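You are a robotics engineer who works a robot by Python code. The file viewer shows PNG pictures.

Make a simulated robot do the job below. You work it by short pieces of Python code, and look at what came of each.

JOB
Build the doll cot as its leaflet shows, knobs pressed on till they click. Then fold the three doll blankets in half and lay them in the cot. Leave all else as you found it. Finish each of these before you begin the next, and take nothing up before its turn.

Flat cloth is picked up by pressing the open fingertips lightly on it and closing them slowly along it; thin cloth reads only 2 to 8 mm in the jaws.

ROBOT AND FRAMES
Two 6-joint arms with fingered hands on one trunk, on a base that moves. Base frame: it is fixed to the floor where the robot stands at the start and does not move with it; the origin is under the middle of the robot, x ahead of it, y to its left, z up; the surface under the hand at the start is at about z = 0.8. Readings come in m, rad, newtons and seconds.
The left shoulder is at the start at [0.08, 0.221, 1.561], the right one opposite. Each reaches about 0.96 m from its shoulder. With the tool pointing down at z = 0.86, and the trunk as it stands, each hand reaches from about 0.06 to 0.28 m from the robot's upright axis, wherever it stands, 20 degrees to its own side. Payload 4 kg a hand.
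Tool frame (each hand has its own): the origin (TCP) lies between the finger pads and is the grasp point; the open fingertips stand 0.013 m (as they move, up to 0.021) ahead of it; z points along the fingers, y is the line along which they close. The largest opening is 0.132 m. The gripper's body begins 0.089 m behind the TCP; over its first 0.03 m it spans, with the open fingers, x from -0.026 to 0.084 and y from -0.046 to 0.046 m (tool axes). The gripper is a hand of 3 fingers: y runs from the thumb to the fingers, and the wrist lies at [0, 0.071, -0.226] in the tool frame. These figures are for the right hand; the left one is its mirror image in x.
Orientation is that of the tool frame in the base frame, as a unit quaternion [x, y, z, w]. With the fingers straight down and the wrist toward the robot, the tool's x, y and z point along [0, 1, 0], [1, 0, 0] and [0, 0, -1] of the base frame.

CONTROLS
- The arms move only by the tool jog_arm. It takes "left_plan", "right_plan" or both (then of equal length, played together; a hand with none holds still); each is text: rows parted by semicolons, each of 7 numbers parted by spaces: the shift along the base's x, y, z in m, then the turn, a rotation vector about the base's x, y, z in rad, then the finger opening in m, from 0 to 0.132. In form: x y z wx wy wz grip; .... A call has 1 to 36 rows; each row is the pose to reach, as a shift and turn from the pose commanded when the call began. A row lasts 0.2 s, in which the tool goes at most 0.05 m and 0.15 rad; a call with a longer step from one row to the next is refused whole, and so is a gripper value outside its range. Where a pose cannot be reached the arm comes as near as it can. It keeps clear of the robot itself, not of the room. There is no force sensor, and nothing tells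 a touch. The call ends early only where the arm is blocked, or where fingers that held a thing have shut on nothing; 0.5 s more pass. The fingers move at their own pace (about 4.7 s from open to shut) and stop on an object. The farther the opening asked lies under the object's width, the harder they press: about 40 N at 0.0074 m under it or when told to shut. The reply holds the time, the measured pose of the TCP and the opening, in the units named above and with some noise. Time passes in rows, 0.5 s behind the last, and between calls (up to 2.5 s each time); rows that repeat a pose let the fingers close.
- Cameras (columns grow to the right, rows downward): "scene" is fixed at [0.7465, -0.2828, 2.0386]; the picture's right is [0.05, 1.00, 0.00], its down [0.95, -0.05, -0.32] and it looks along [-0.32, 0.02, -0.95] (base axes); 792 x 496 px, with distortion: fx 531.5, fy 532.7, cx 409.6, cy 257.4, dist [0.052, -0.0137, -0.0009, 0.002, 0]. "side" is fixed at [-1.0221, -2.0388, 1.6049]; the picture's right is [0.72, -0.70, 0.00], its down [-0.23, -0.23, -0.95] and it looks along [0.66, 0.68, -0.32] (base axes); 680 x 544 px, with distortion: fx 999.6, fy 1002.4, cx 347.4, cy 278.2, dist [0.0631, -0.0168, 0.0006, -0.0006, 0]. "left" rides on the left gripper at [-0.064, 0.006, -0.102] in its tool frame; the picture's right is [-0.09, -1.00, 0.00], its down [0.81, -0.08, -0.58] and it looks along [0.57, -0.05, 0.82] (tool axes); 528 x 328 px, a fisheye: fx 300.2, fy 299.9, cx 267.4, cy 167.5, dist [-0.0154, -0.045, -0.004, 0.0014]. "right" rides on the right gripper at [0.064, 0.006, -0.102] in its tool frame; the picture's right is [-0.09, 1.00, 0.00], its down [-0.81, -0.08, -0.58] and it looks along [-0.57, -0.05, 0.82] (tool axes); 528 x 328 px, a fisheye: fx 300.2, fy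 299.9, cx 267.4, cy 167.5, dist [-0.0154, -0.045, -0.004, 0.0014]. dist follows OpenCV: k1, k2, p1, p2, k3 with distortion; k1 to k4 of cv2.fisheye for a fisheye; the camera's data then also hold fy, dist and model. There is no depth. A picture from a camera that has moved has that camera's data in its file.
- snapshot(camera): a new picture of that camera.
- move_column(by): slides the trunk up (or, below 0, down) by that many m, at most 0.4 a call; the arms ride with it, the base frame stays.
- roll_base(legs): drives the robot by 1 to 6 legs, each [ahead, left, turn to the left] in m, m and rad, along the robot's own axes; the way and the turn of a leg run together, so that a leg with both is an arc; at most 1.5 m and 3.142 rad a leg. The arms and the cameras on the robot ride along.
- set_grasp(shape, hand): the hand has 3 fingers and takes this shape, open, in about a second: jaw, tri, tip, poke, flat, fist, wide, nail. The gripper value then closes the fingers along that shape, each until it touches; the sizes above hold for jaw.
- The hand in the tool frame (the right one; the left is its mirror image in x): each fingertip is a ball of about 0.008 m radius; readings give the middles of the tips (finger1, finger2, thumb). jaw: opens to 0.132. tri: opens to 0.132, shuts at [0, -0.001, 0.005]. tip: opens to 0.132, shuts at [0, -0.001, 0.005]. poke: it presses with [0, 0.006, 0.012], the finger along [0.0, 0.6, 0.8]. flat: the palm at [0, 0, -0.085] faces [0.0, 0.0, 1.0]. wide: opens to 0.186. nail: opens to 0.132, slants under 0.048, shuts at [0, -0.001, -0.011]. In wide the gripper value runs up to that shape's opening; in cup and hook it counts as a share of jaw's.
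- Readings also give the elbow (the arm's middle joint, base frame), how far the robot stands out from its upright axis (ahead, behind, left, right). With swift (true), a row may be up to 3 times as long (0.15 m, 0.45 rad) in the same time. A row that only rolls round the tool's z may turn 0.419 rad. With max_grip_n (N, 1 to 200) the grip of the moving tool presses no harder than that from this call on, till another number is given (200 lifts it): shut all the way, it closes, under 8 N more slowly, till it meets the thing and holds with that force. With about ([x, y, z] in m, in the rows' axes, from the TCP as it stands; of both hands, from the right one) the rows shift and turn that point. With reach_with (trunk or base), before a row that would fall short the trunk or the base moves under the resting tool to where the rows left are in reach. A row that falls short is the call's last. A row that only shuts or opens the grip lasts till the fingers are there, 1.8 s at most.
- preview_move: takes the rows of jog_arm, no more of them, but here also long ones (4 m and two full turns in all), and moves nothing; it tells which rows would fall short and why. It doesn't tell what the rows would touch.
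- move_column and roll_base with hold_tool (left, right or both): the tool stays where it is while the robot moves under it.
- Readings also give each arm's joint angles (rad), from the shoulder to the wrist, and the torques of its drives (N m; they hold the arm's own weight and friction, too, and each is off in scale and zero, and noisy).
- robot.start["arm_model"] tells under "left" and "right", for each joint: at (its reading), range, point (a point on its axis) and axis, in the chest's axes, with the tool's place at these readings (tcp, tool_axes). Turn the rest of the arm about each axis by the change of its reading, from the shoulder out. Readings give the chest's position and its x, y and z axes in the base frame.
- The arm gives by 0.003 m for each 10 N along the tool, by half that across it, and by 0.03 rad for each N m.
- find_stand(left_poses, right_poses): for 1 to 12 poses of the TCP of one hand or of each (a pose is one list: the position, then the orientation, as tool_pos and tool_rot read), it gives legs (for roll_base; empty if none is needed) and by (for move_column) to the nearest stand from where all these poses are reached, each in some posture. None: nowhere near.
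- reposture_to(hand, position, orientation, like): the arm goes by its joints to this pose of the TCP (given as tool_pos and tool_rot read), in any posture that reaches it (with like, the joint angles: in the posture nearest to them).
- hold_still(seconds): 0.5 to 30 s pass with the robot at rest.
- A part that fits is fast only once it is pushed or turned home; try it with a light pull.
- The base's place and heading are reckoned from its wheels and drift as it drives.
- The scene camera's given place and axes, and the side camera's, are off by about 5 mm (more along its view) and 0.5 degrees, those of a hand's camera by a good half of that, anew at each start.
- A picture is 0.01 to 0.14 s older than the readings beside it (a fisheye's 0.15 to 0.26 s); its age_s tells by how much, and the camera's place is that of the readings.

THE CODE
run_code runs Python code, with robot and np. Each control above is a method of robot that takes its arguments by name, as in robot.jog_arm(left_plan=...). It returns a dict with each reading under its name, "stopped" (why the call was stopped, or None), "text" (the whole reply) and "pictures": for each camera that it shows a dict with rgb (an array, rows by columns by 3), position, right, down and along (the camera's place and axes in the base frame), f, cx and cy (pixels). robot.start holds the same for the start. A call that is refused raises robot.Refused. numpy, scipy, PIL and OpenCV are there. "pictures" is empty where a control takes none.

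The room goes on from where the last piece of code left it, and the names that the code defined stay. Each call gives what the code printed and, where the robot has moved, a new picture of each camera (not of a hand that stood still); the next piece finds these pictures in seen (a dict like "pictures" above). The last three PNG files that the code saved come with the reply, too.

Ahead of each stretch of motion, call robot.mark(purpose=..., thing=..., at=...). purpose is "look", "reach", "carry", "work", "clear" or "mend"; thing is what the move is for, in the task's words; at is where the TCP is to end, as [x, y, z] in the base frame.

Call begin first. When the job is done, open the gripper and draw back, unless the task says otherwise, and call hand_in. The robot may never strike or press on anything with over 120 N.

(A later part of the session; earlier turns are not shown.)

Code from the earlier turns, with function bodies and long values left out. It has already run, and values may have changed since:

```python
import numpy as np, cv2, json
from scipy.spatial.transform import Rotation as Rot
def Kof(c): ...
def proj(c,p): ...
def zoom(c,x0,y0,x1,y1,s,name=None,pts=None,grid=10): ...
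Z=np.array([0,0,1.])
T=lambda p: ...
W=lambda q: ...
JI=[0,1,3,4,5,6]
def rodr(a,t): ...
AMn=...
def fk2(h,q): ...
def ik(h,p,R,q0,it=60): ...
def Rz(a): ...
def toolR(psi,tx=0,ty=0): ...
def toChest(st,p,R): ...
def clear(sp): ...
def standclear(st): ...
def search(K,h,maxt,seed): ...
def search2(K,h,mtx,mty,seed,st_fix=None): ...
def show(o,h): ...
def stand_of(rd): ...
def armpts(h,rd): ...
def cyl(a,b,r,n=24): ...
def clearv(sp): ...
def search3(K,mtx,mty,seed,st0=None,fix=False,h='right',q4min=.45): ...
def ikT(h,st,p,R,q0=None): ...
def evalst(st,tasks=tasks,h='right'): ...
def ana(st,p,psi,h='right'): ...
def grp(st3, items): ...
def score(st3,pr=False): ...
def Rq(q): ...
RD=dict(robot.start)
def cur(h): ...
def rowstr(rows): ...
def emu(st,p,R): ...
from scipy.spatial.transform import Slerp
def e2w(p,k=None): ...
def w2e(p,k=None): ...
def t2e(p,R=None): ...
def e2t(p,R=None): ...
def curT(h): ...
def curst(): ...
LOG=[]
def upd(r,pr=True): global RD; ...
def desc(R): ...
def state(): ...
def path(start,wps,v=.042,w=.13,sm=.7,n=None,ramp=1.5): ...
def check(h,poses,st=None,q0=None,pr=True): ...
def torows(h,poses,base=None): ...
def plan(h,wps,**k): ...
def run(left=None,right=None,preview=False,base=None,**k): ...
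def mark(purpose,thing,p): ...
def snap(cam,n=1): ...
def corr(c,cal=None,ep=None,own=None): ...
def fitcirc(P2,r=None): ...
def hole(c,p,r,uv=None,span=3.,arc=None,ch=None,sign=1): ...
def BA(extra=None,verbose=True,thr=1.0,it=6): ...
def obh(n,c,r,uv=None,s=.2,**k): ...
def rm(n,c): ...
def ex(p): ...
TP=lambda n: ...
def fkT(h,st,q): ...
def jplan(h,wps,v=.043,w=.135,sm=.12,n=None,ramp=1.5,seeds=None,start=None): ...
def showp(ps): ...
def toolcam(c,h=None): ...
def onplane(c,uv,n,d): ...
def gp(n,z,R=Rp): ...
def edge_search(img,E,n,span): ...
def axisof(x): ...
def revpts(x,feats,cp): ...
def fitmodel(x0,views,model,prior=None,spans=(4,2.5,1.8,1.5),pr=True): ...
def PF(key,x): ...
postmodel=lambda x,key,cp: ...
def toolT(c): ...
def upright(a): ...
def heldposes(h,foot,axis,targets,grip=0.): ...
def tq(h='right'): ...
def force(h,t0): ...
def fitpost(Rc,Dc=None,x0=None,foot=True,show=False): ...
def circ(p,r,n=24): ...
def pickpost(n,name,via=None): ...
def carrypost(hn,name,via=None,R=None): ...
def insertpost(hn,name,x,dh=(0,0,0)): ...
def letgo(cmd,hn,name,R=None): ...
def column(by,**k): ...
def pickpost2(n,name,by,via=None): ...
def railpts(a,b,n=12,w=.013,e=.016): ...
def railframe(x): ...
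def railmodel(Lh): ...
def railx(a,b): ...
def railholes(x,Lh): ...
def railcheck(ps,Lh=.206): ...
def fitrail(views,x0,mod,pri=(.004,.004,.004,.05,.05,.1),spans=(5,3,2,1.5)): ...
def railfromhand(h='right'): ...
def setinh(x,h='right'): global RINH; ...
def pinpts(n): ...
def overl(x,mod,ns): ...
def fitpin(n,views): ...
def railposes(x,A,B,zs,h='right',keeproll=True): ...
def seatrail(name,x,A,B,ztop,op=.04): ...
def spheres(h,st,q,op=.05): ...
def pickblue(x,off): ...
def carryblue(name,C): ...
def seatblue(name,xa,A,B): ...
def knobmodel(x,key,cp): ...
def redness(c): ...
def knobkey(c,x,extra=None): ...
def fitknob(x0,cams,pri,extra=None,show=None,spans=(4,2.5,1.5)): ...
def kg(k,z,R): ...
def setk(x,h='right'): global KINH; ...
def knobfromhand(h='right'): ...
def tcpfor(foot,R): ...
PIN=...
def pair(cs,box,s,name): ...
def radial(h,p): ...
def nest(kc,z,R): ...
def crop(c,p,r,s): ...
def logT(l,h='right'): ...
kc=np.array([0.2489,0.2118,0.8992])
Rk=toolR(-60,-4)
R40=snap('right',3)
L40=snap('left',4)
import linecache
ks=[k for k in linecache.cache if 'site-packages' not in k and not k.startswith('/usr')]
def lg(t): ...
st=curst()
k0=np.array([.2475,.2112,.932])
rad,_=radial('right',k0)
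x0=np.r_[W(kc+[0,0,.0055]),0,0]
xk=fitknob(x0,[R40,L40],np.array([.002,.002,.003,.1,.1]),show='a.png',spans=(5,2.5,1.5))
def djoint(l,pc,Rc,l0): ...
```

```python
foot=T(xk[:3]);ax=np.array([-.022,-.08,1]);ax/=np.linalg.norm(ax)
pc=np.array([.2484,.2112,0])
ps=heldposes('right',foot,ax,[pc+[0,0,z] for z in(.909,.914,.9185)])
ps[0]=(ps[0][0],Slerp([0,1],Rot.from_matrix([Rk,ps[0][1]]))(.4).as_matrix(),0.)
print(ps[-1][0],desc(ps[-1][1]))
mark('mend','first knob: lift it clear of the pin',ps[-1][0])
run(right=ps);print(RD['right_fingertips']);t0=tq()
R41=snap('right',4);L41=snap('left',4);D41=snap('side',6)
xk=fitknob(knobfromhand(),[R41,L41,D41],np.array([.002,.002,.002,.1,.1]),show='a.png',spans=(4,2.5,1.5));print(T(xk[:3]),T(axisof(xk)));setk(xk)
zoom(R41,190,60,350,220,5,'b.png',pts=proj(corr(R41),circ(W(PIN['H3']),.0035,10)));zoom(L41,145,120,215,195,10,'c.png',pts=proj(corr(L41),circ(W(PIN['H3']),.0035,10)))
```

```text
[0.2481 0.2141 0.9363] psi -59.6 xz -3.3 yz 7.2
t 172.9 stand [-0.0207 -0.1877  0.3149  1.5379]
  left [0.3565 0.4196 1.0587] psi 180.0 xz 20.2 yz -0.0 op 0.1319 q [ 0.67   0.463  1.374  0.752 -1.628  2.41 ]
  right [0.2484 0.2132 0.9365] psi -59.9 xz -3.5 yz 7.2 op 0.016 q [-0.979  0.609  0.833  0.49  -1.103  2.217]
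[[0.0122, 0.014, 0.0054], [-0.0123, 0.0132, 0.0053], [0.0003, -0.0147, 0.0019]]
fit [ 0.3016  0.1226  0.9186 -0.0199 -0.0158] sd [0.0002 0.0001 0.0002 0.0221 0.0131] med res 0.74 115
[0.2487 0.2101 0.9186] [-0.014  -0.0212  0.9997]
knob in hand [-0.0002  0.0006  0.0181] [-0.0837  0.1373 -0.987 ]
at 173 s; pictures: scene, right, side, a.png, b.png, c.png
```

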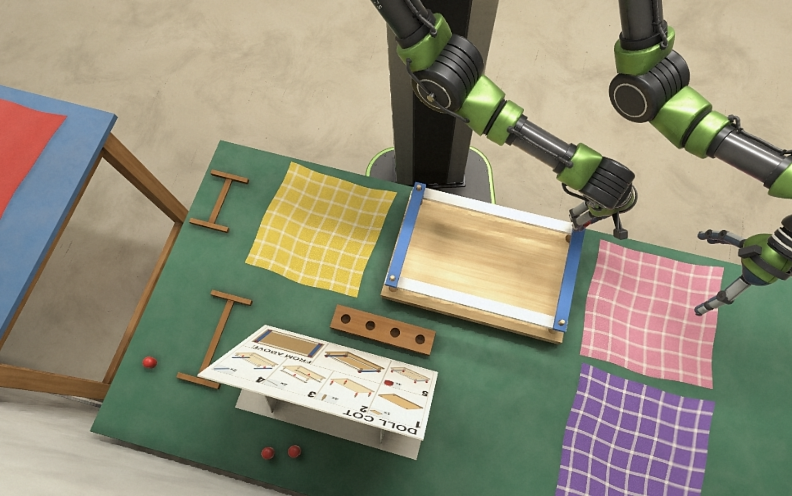

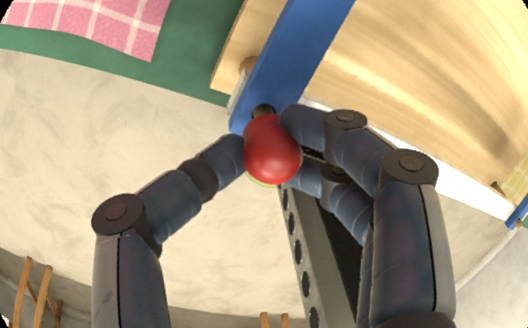

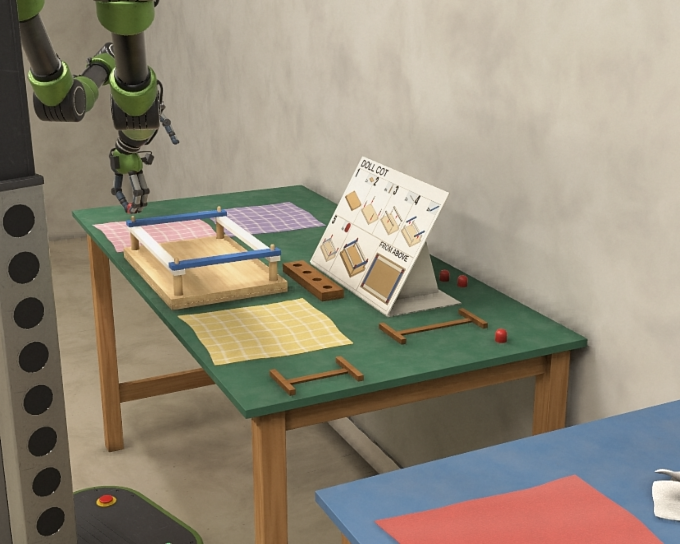

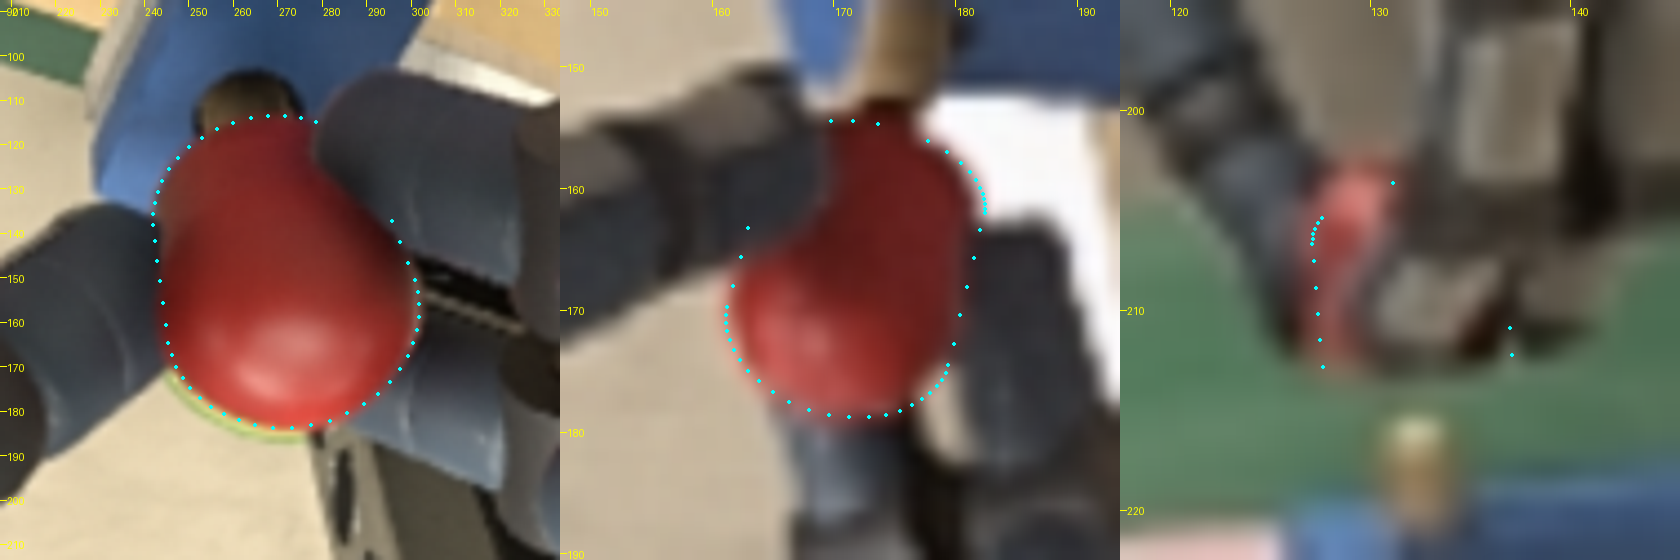

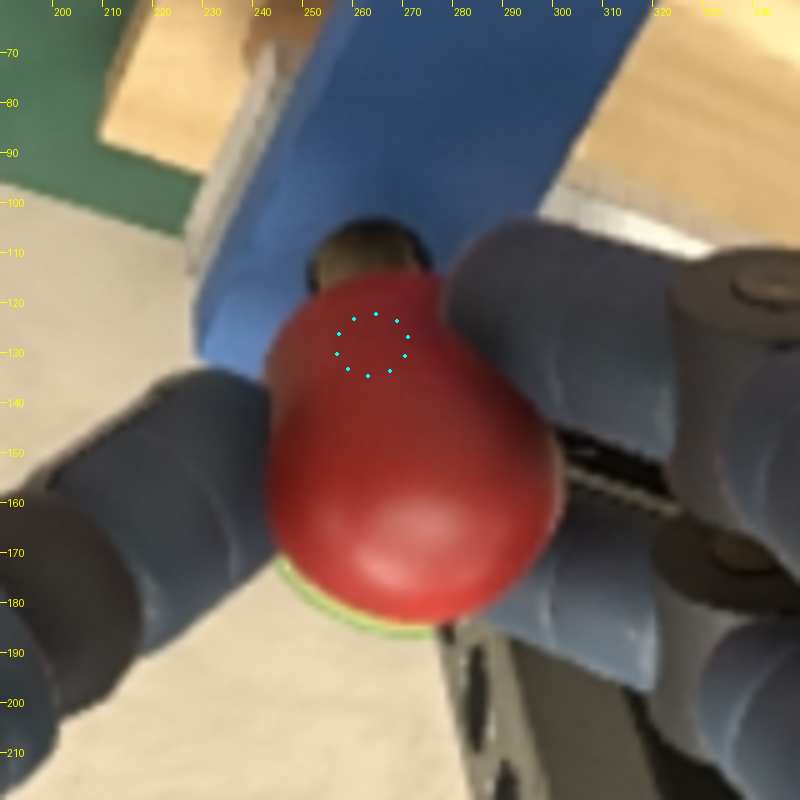

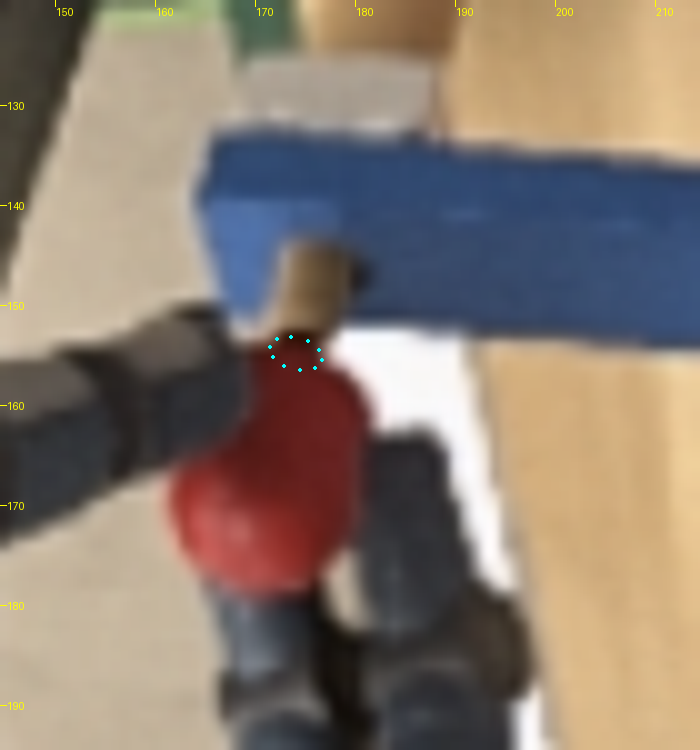

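```python
foot=T(xk[:3]);ax=np.array([-.010,-.015,1]);ax/=np.linalg.norm(ax)
pc=np.array([.2483,.2109,0]);rad,_=radial('right',pc)
ps=heldposes('right',foot,ax,[pc+[0,0,z] for z in(.915,.911,.907,.903,.8995)])
pseat,Rs,_=ps[-1];drift=np.array([.06,.46,0])
ps+=[(pseat-Z*d-drift*d,Rs,0.) for d in(.003,.007,.011,.015,.018,.021)]
print(pseat,desc(Rs))
mark('work','first knob: press it home',pseat)
Bs={'right':curT('right')}
run(right=ps);cmd=ps[-1];dev=curT('right')[0]-cmd[0];print('dev',dev,curT('right')[0]-pseat,force('right',t0),RD['right_fingertips'],tq()-t0)
R42=snap('right',4);L42=snap('left',4);D42=snap('side',6)
xk=fitknob(knobfromhand(),[R42,L42],np.array([.002,.002,.003,.1,.1]),show='a.png',spans=(5,2.5,1.5));print(T(xk[:3]),T(axisof(xk)))
pair([L41,L42],(150,95,205,190),10,'b.png');pair([D41,D42],(118,195,150,255),16,'c.png')
```

```text
[0.2482 0.2143 0.9173] psi -59.8 xz -4.4 yz 7.7
t 175.6 stand [-0.0235 -0.1906  0.3151  1.5382]
  left [0.3554 0.4189 1.0591] psi 179.9 xz 20.1 yz -0.1 op 0.1319 q [ 0.67   0.468  1.361  0.752 -1.623  2.407]
  right [0.2475 0.214  0.9134] psi -60.0 xz -3.1 yz 7.1 op 0.0193 q [-0.979  0.656  0.674  0.52  -1.004  2.155]
dev [0.0006 0.0094 0.0171] [-0.0007 -0.0003 -0.0039] [-1.2232  0.2467 35.826 ] [[0.0129, 0.0157, 0.0037], [-0.0122, 0.0143, 0.0044], [-0.0006, -0.0116, 0.0009]] [  0.67 -21.2  -12.55  -1.62  -0.39  -0.22]
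fit [ 0.3024  0.1232  0.8991 -0.0567 -0.0369] sd [0.0003 0.0002 0.0003 0.0365 0.0177] med res 0.85 86
[0.2492 0.2109 0.8991] [-0.0424 -0.0525  0.9977]
at 176 s; pictures: scene, right, side, a.png, b.png, c.png
```

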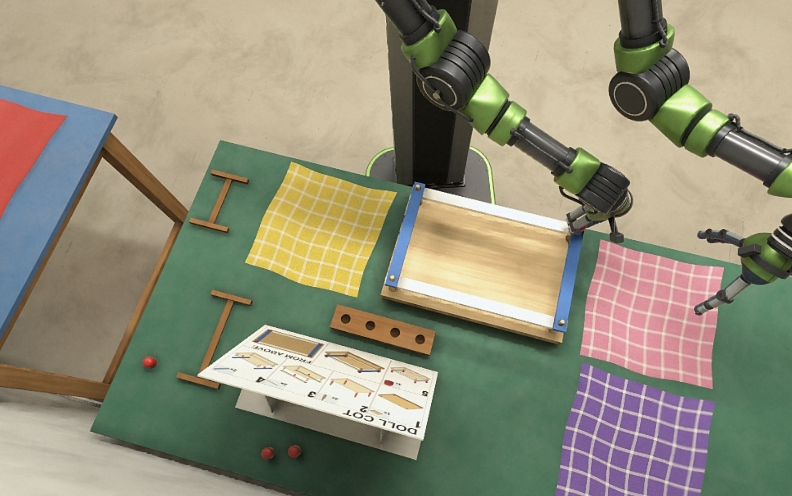

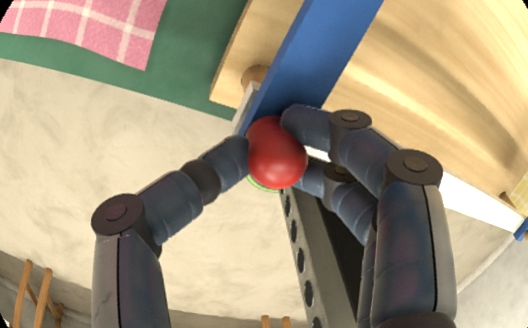

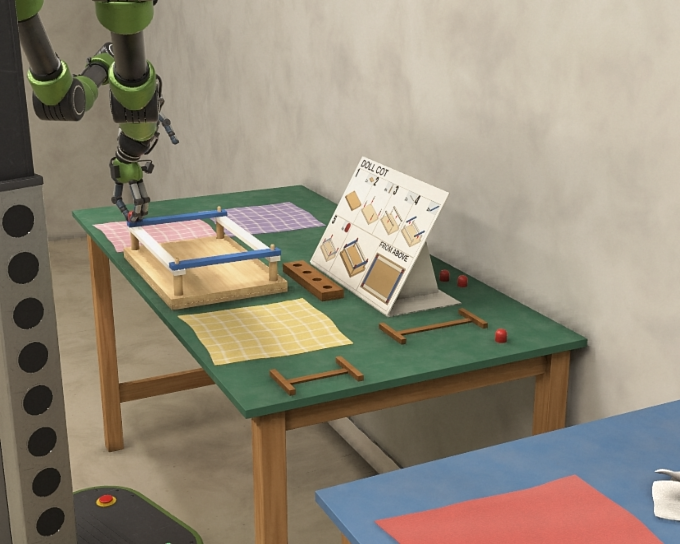

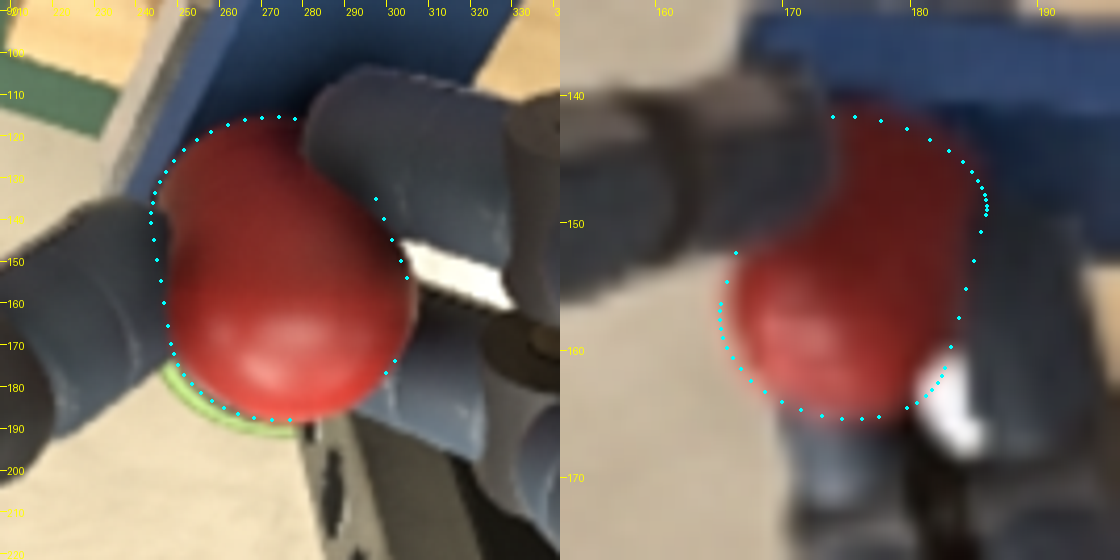

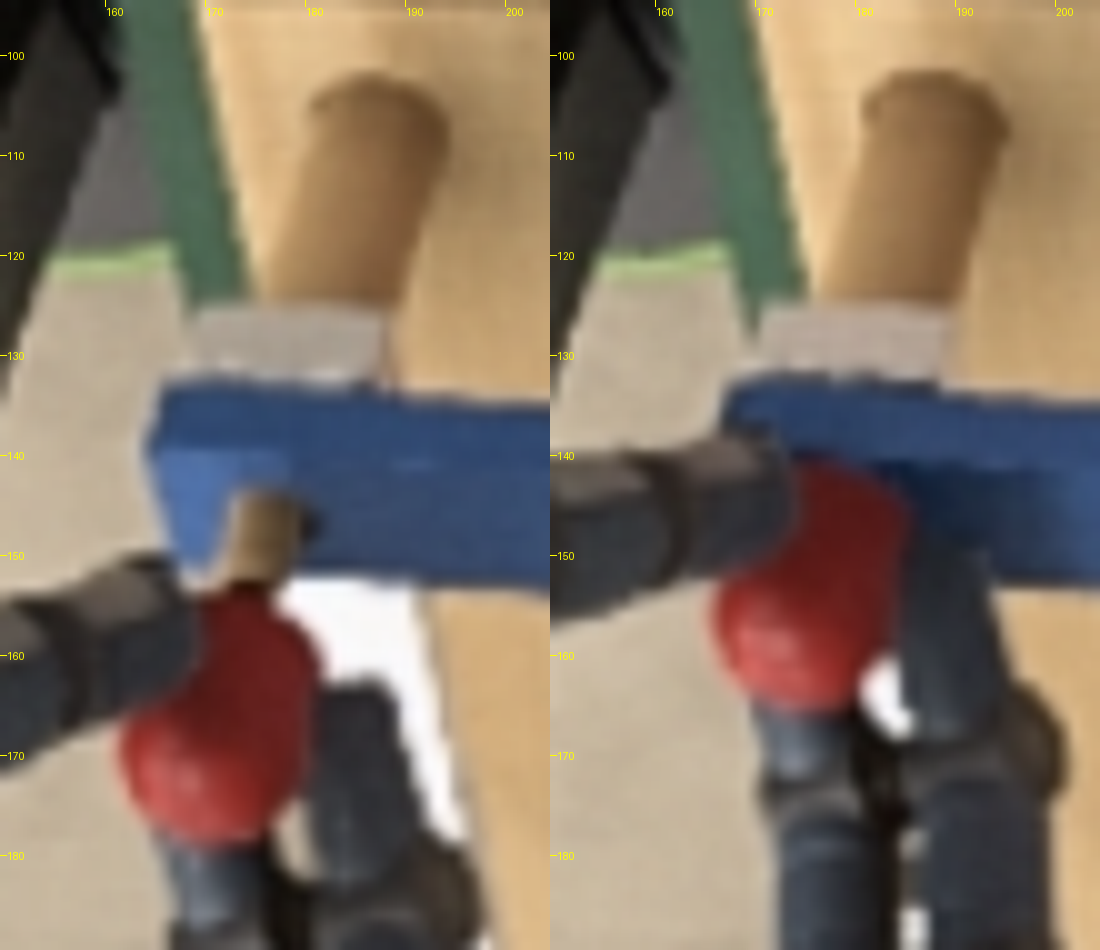

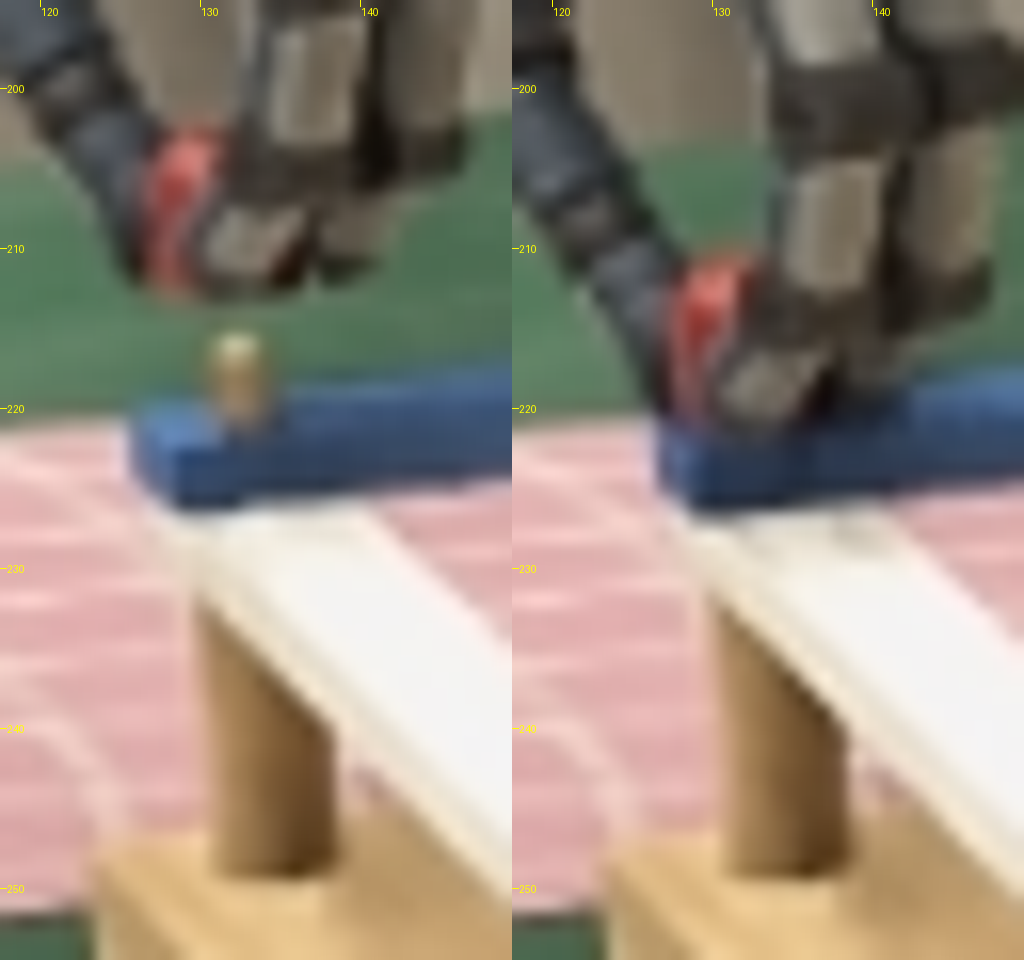

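```python
ps=[(pseat-Z*d-drift*d,Rs,0.) for d in(.024,.027,.030)]
run(right=ps,base={'right':cmd[:2]});cmd=ps[-1];dev=curT('right')[0]-cmd[0];print('dev',dev,curT('right')[0]-pseat,force('right',t0),RD['right_fingertips'],tq()-t0)
R43=snap('right',4);L43=snap('left',4);D43=snap('side',6)
pair([R42,R43],(200,50,330,200),6,'a.png')
pair([L41,L42,L43],(150,95,205,190),10,'b.png');pair([D41,D42,D43],(118,195,150,255),16,'c.png')
```

```text
t 176.6 stand [-0.0246 -0.1923  0.315   1.5383]
  left [0.3548 0.4182 1.0598] psi 179.9 xz 20.1 yz -0.1 op 0.1319 q [ 0.67   0.469  1.358  0.752 -1.623  2.405]
  right [0.2472 0.2141 0.9126] psi -60.2 xz -2.8 yz 7.1 op 0.0211 q [-0.981  0.66   0.663  0.52  -0.991  2.152]
dev [0.0009 0.0136 0.0253] [-0.0009 -0.0002 -0.0047] [-0.3355  0.0343 54.1948] [[0.0123, 0.0147, 0.0027], [-0.0118, 0.0144, 0.0041], [-0.0001, -0.0118, -0.001]] [  0.56 -32.74 -18.88  -1.92  -0.72  -0.2 ]
at 177 s; pictures: scene, side, a.png, b.png, c.png
```

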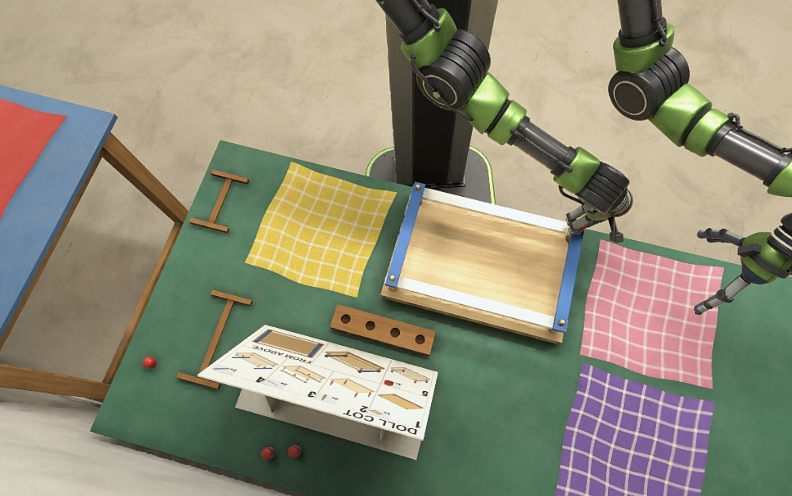

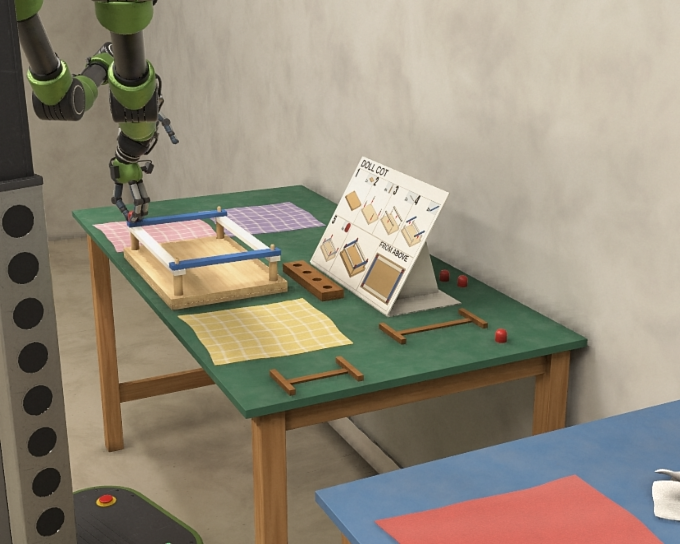

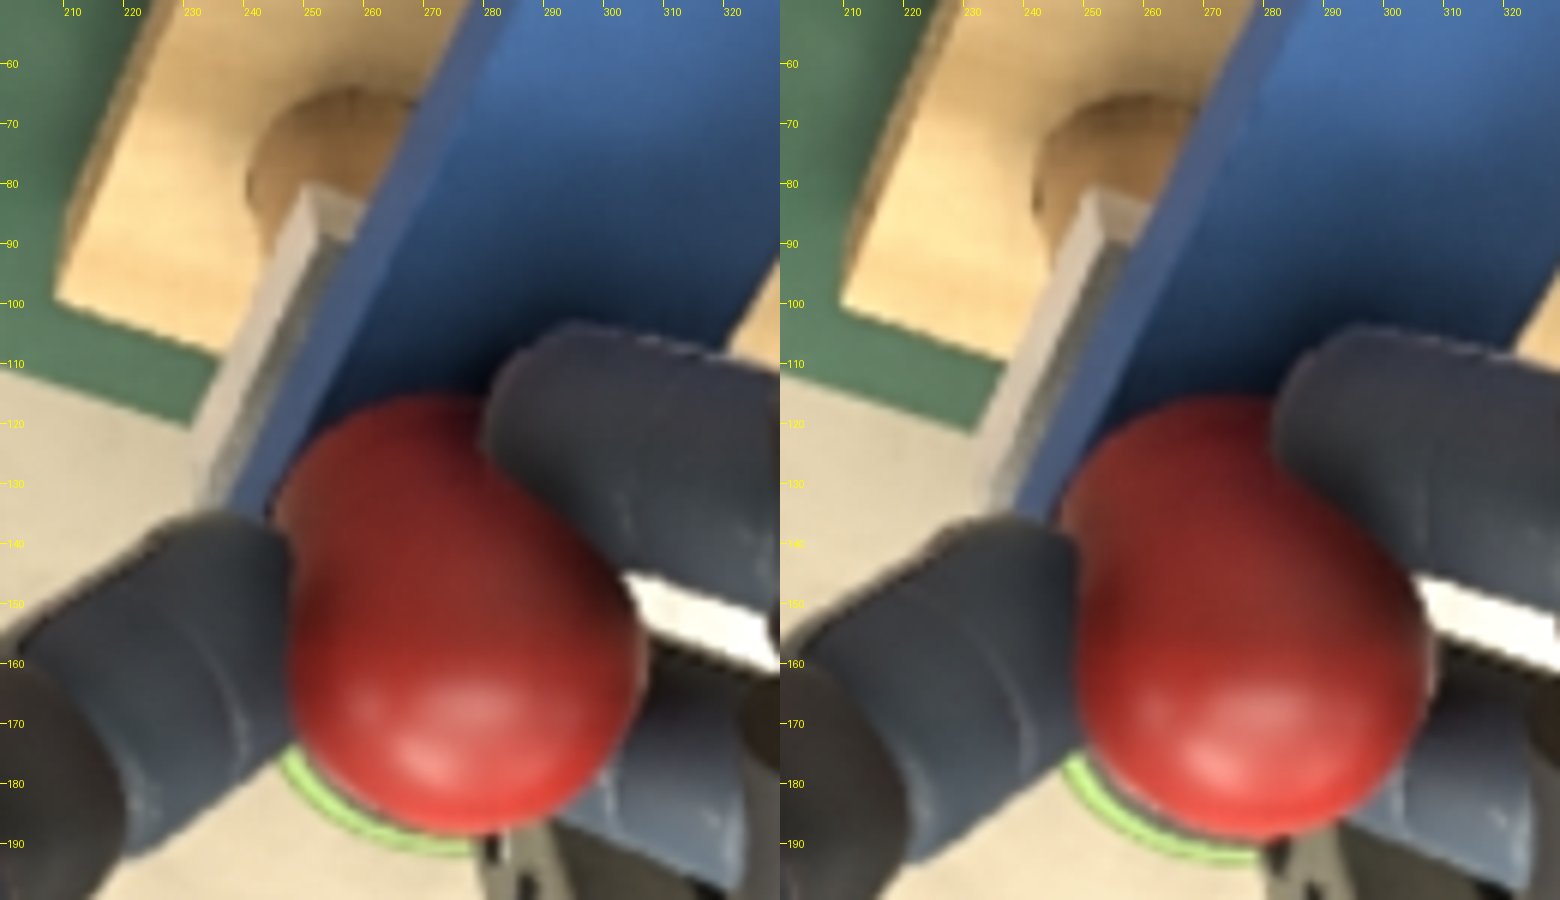

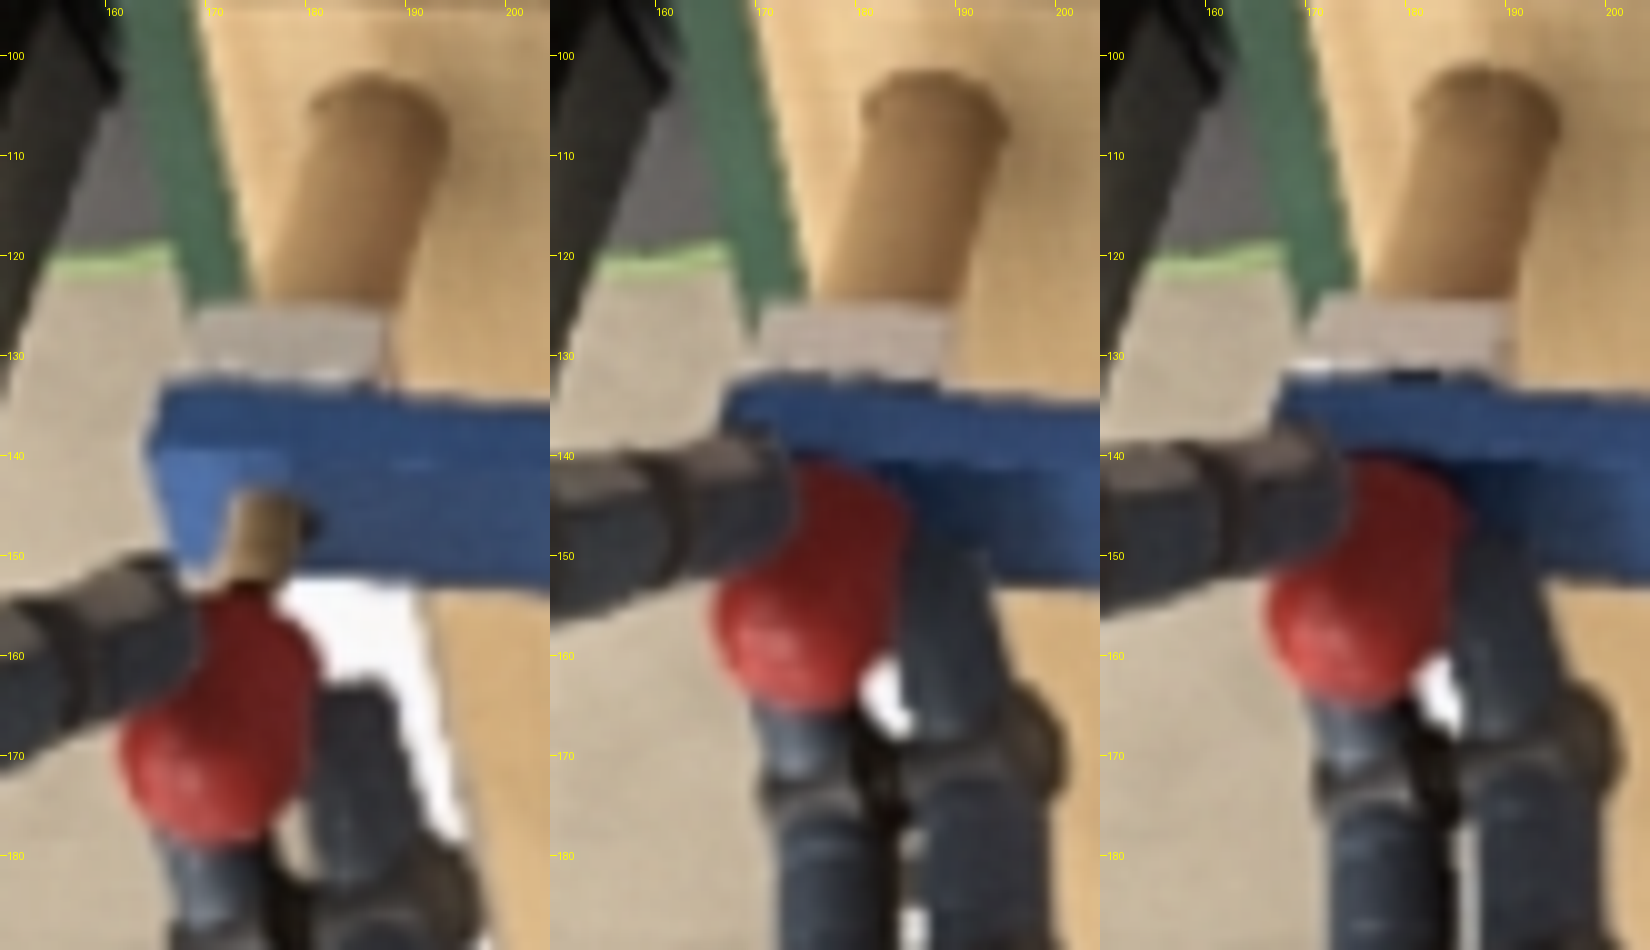

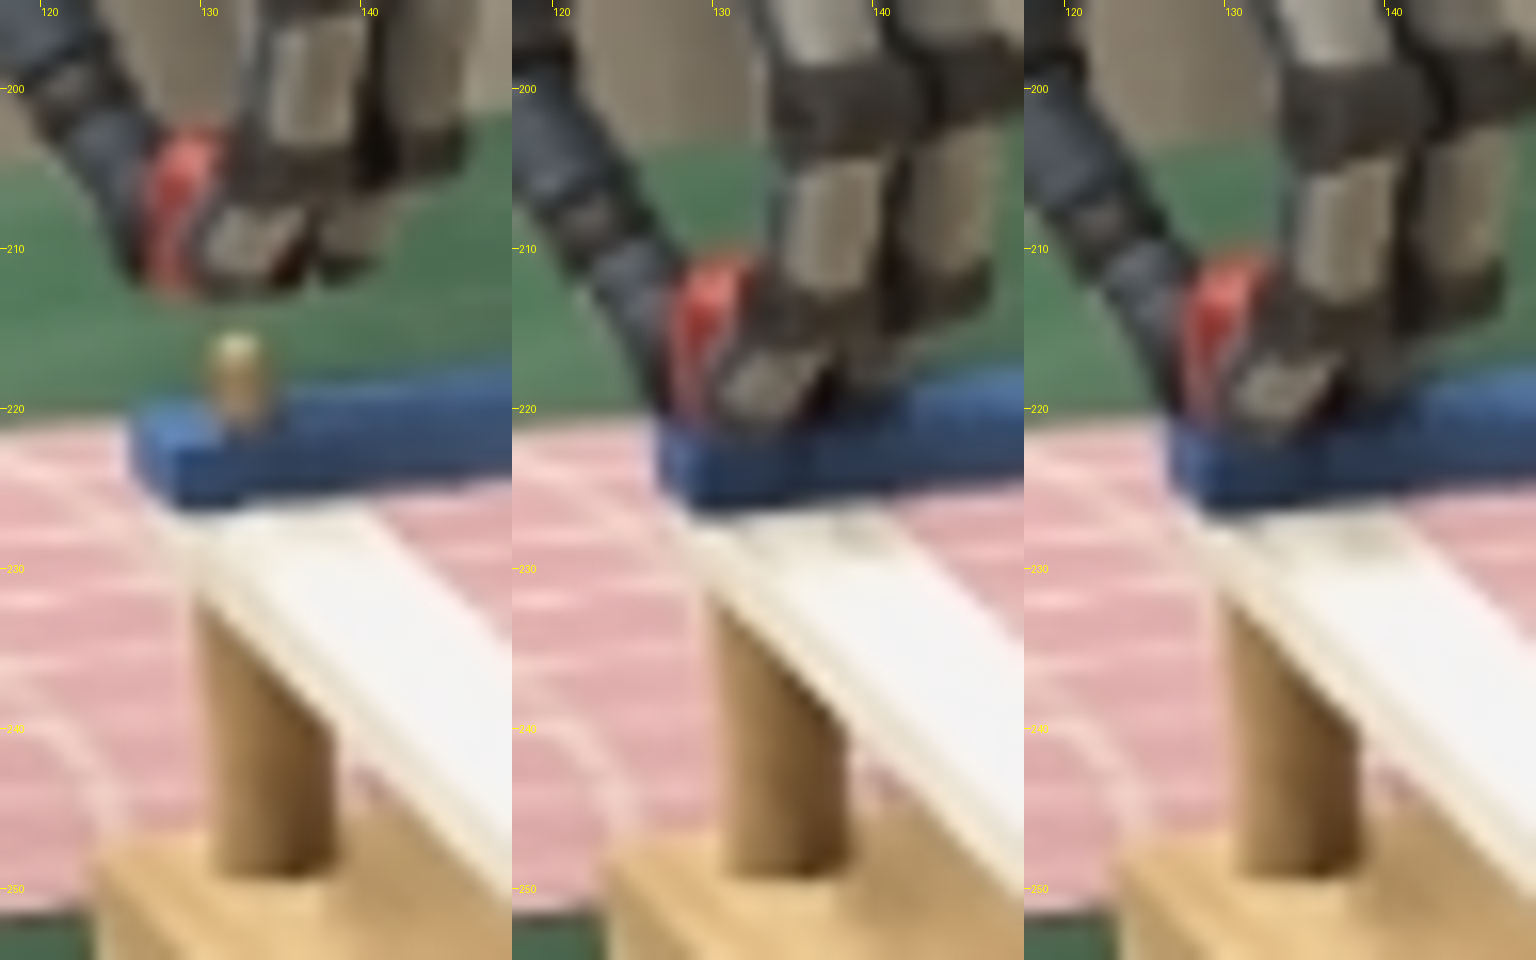

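```python
mark('work','first knob: ease off and check it with a light pull',pseat+[0,0,.001])
ps=[(pseat-Z*d-drift*max(d-.002,0),Rs,0.) for d in(.022,.014,.007,.002,-.001)]
run(right=ps,base={'right':cmd[:2]});cmd=ps[-1];dev=curT('right')[0]-cmd[0];print('dev',dev,curT('right')[0]-pseat,force('right',t0),RD['right_fingertips'],tq()-t0)
R44=snap('right',4);L44=snap('left',4);D44=snap('side',6)
pair([R43,R44],(200,50,330,200),6,'a.png')
pair([L41,L43,L44],(150,95,205,190),10,'b.png');pair([D41,D43,D44],(118,195,150,255),16,'c.png')
```

```text
t 178.0 stand [-0.0209 -0.1876  0.3149  1.5378]
  left [0.3564 0.4196 1.0594] psi 180.0 xz 20.2 yz -0.0 op 0.1319 q [ 0.67   0.464  1.375  0.752 -1.63   2.412]
  right [0.2481 0.215  0.9186] psi -59.8 xz -4.1 yz 7.8 op 0.0194 q [-0.979  0.656  0.695  0.513 -1.037  2.175]
dev [-0.      0.0006  0.0003] [-0.      0.0006  0.0013] [ 0.3842 -0.2359  0.1671] [[0.0122, 0.0152, 0.0054], [-0.0115, 0.0143, 0.0055], [0.0002, -0.0121, -0.0006]] [ 0.18  0.17 -0.47  0.24  0.   -0.05]
at 178 s; pictures: scene, right, side, a.png, b.png, c.png
```

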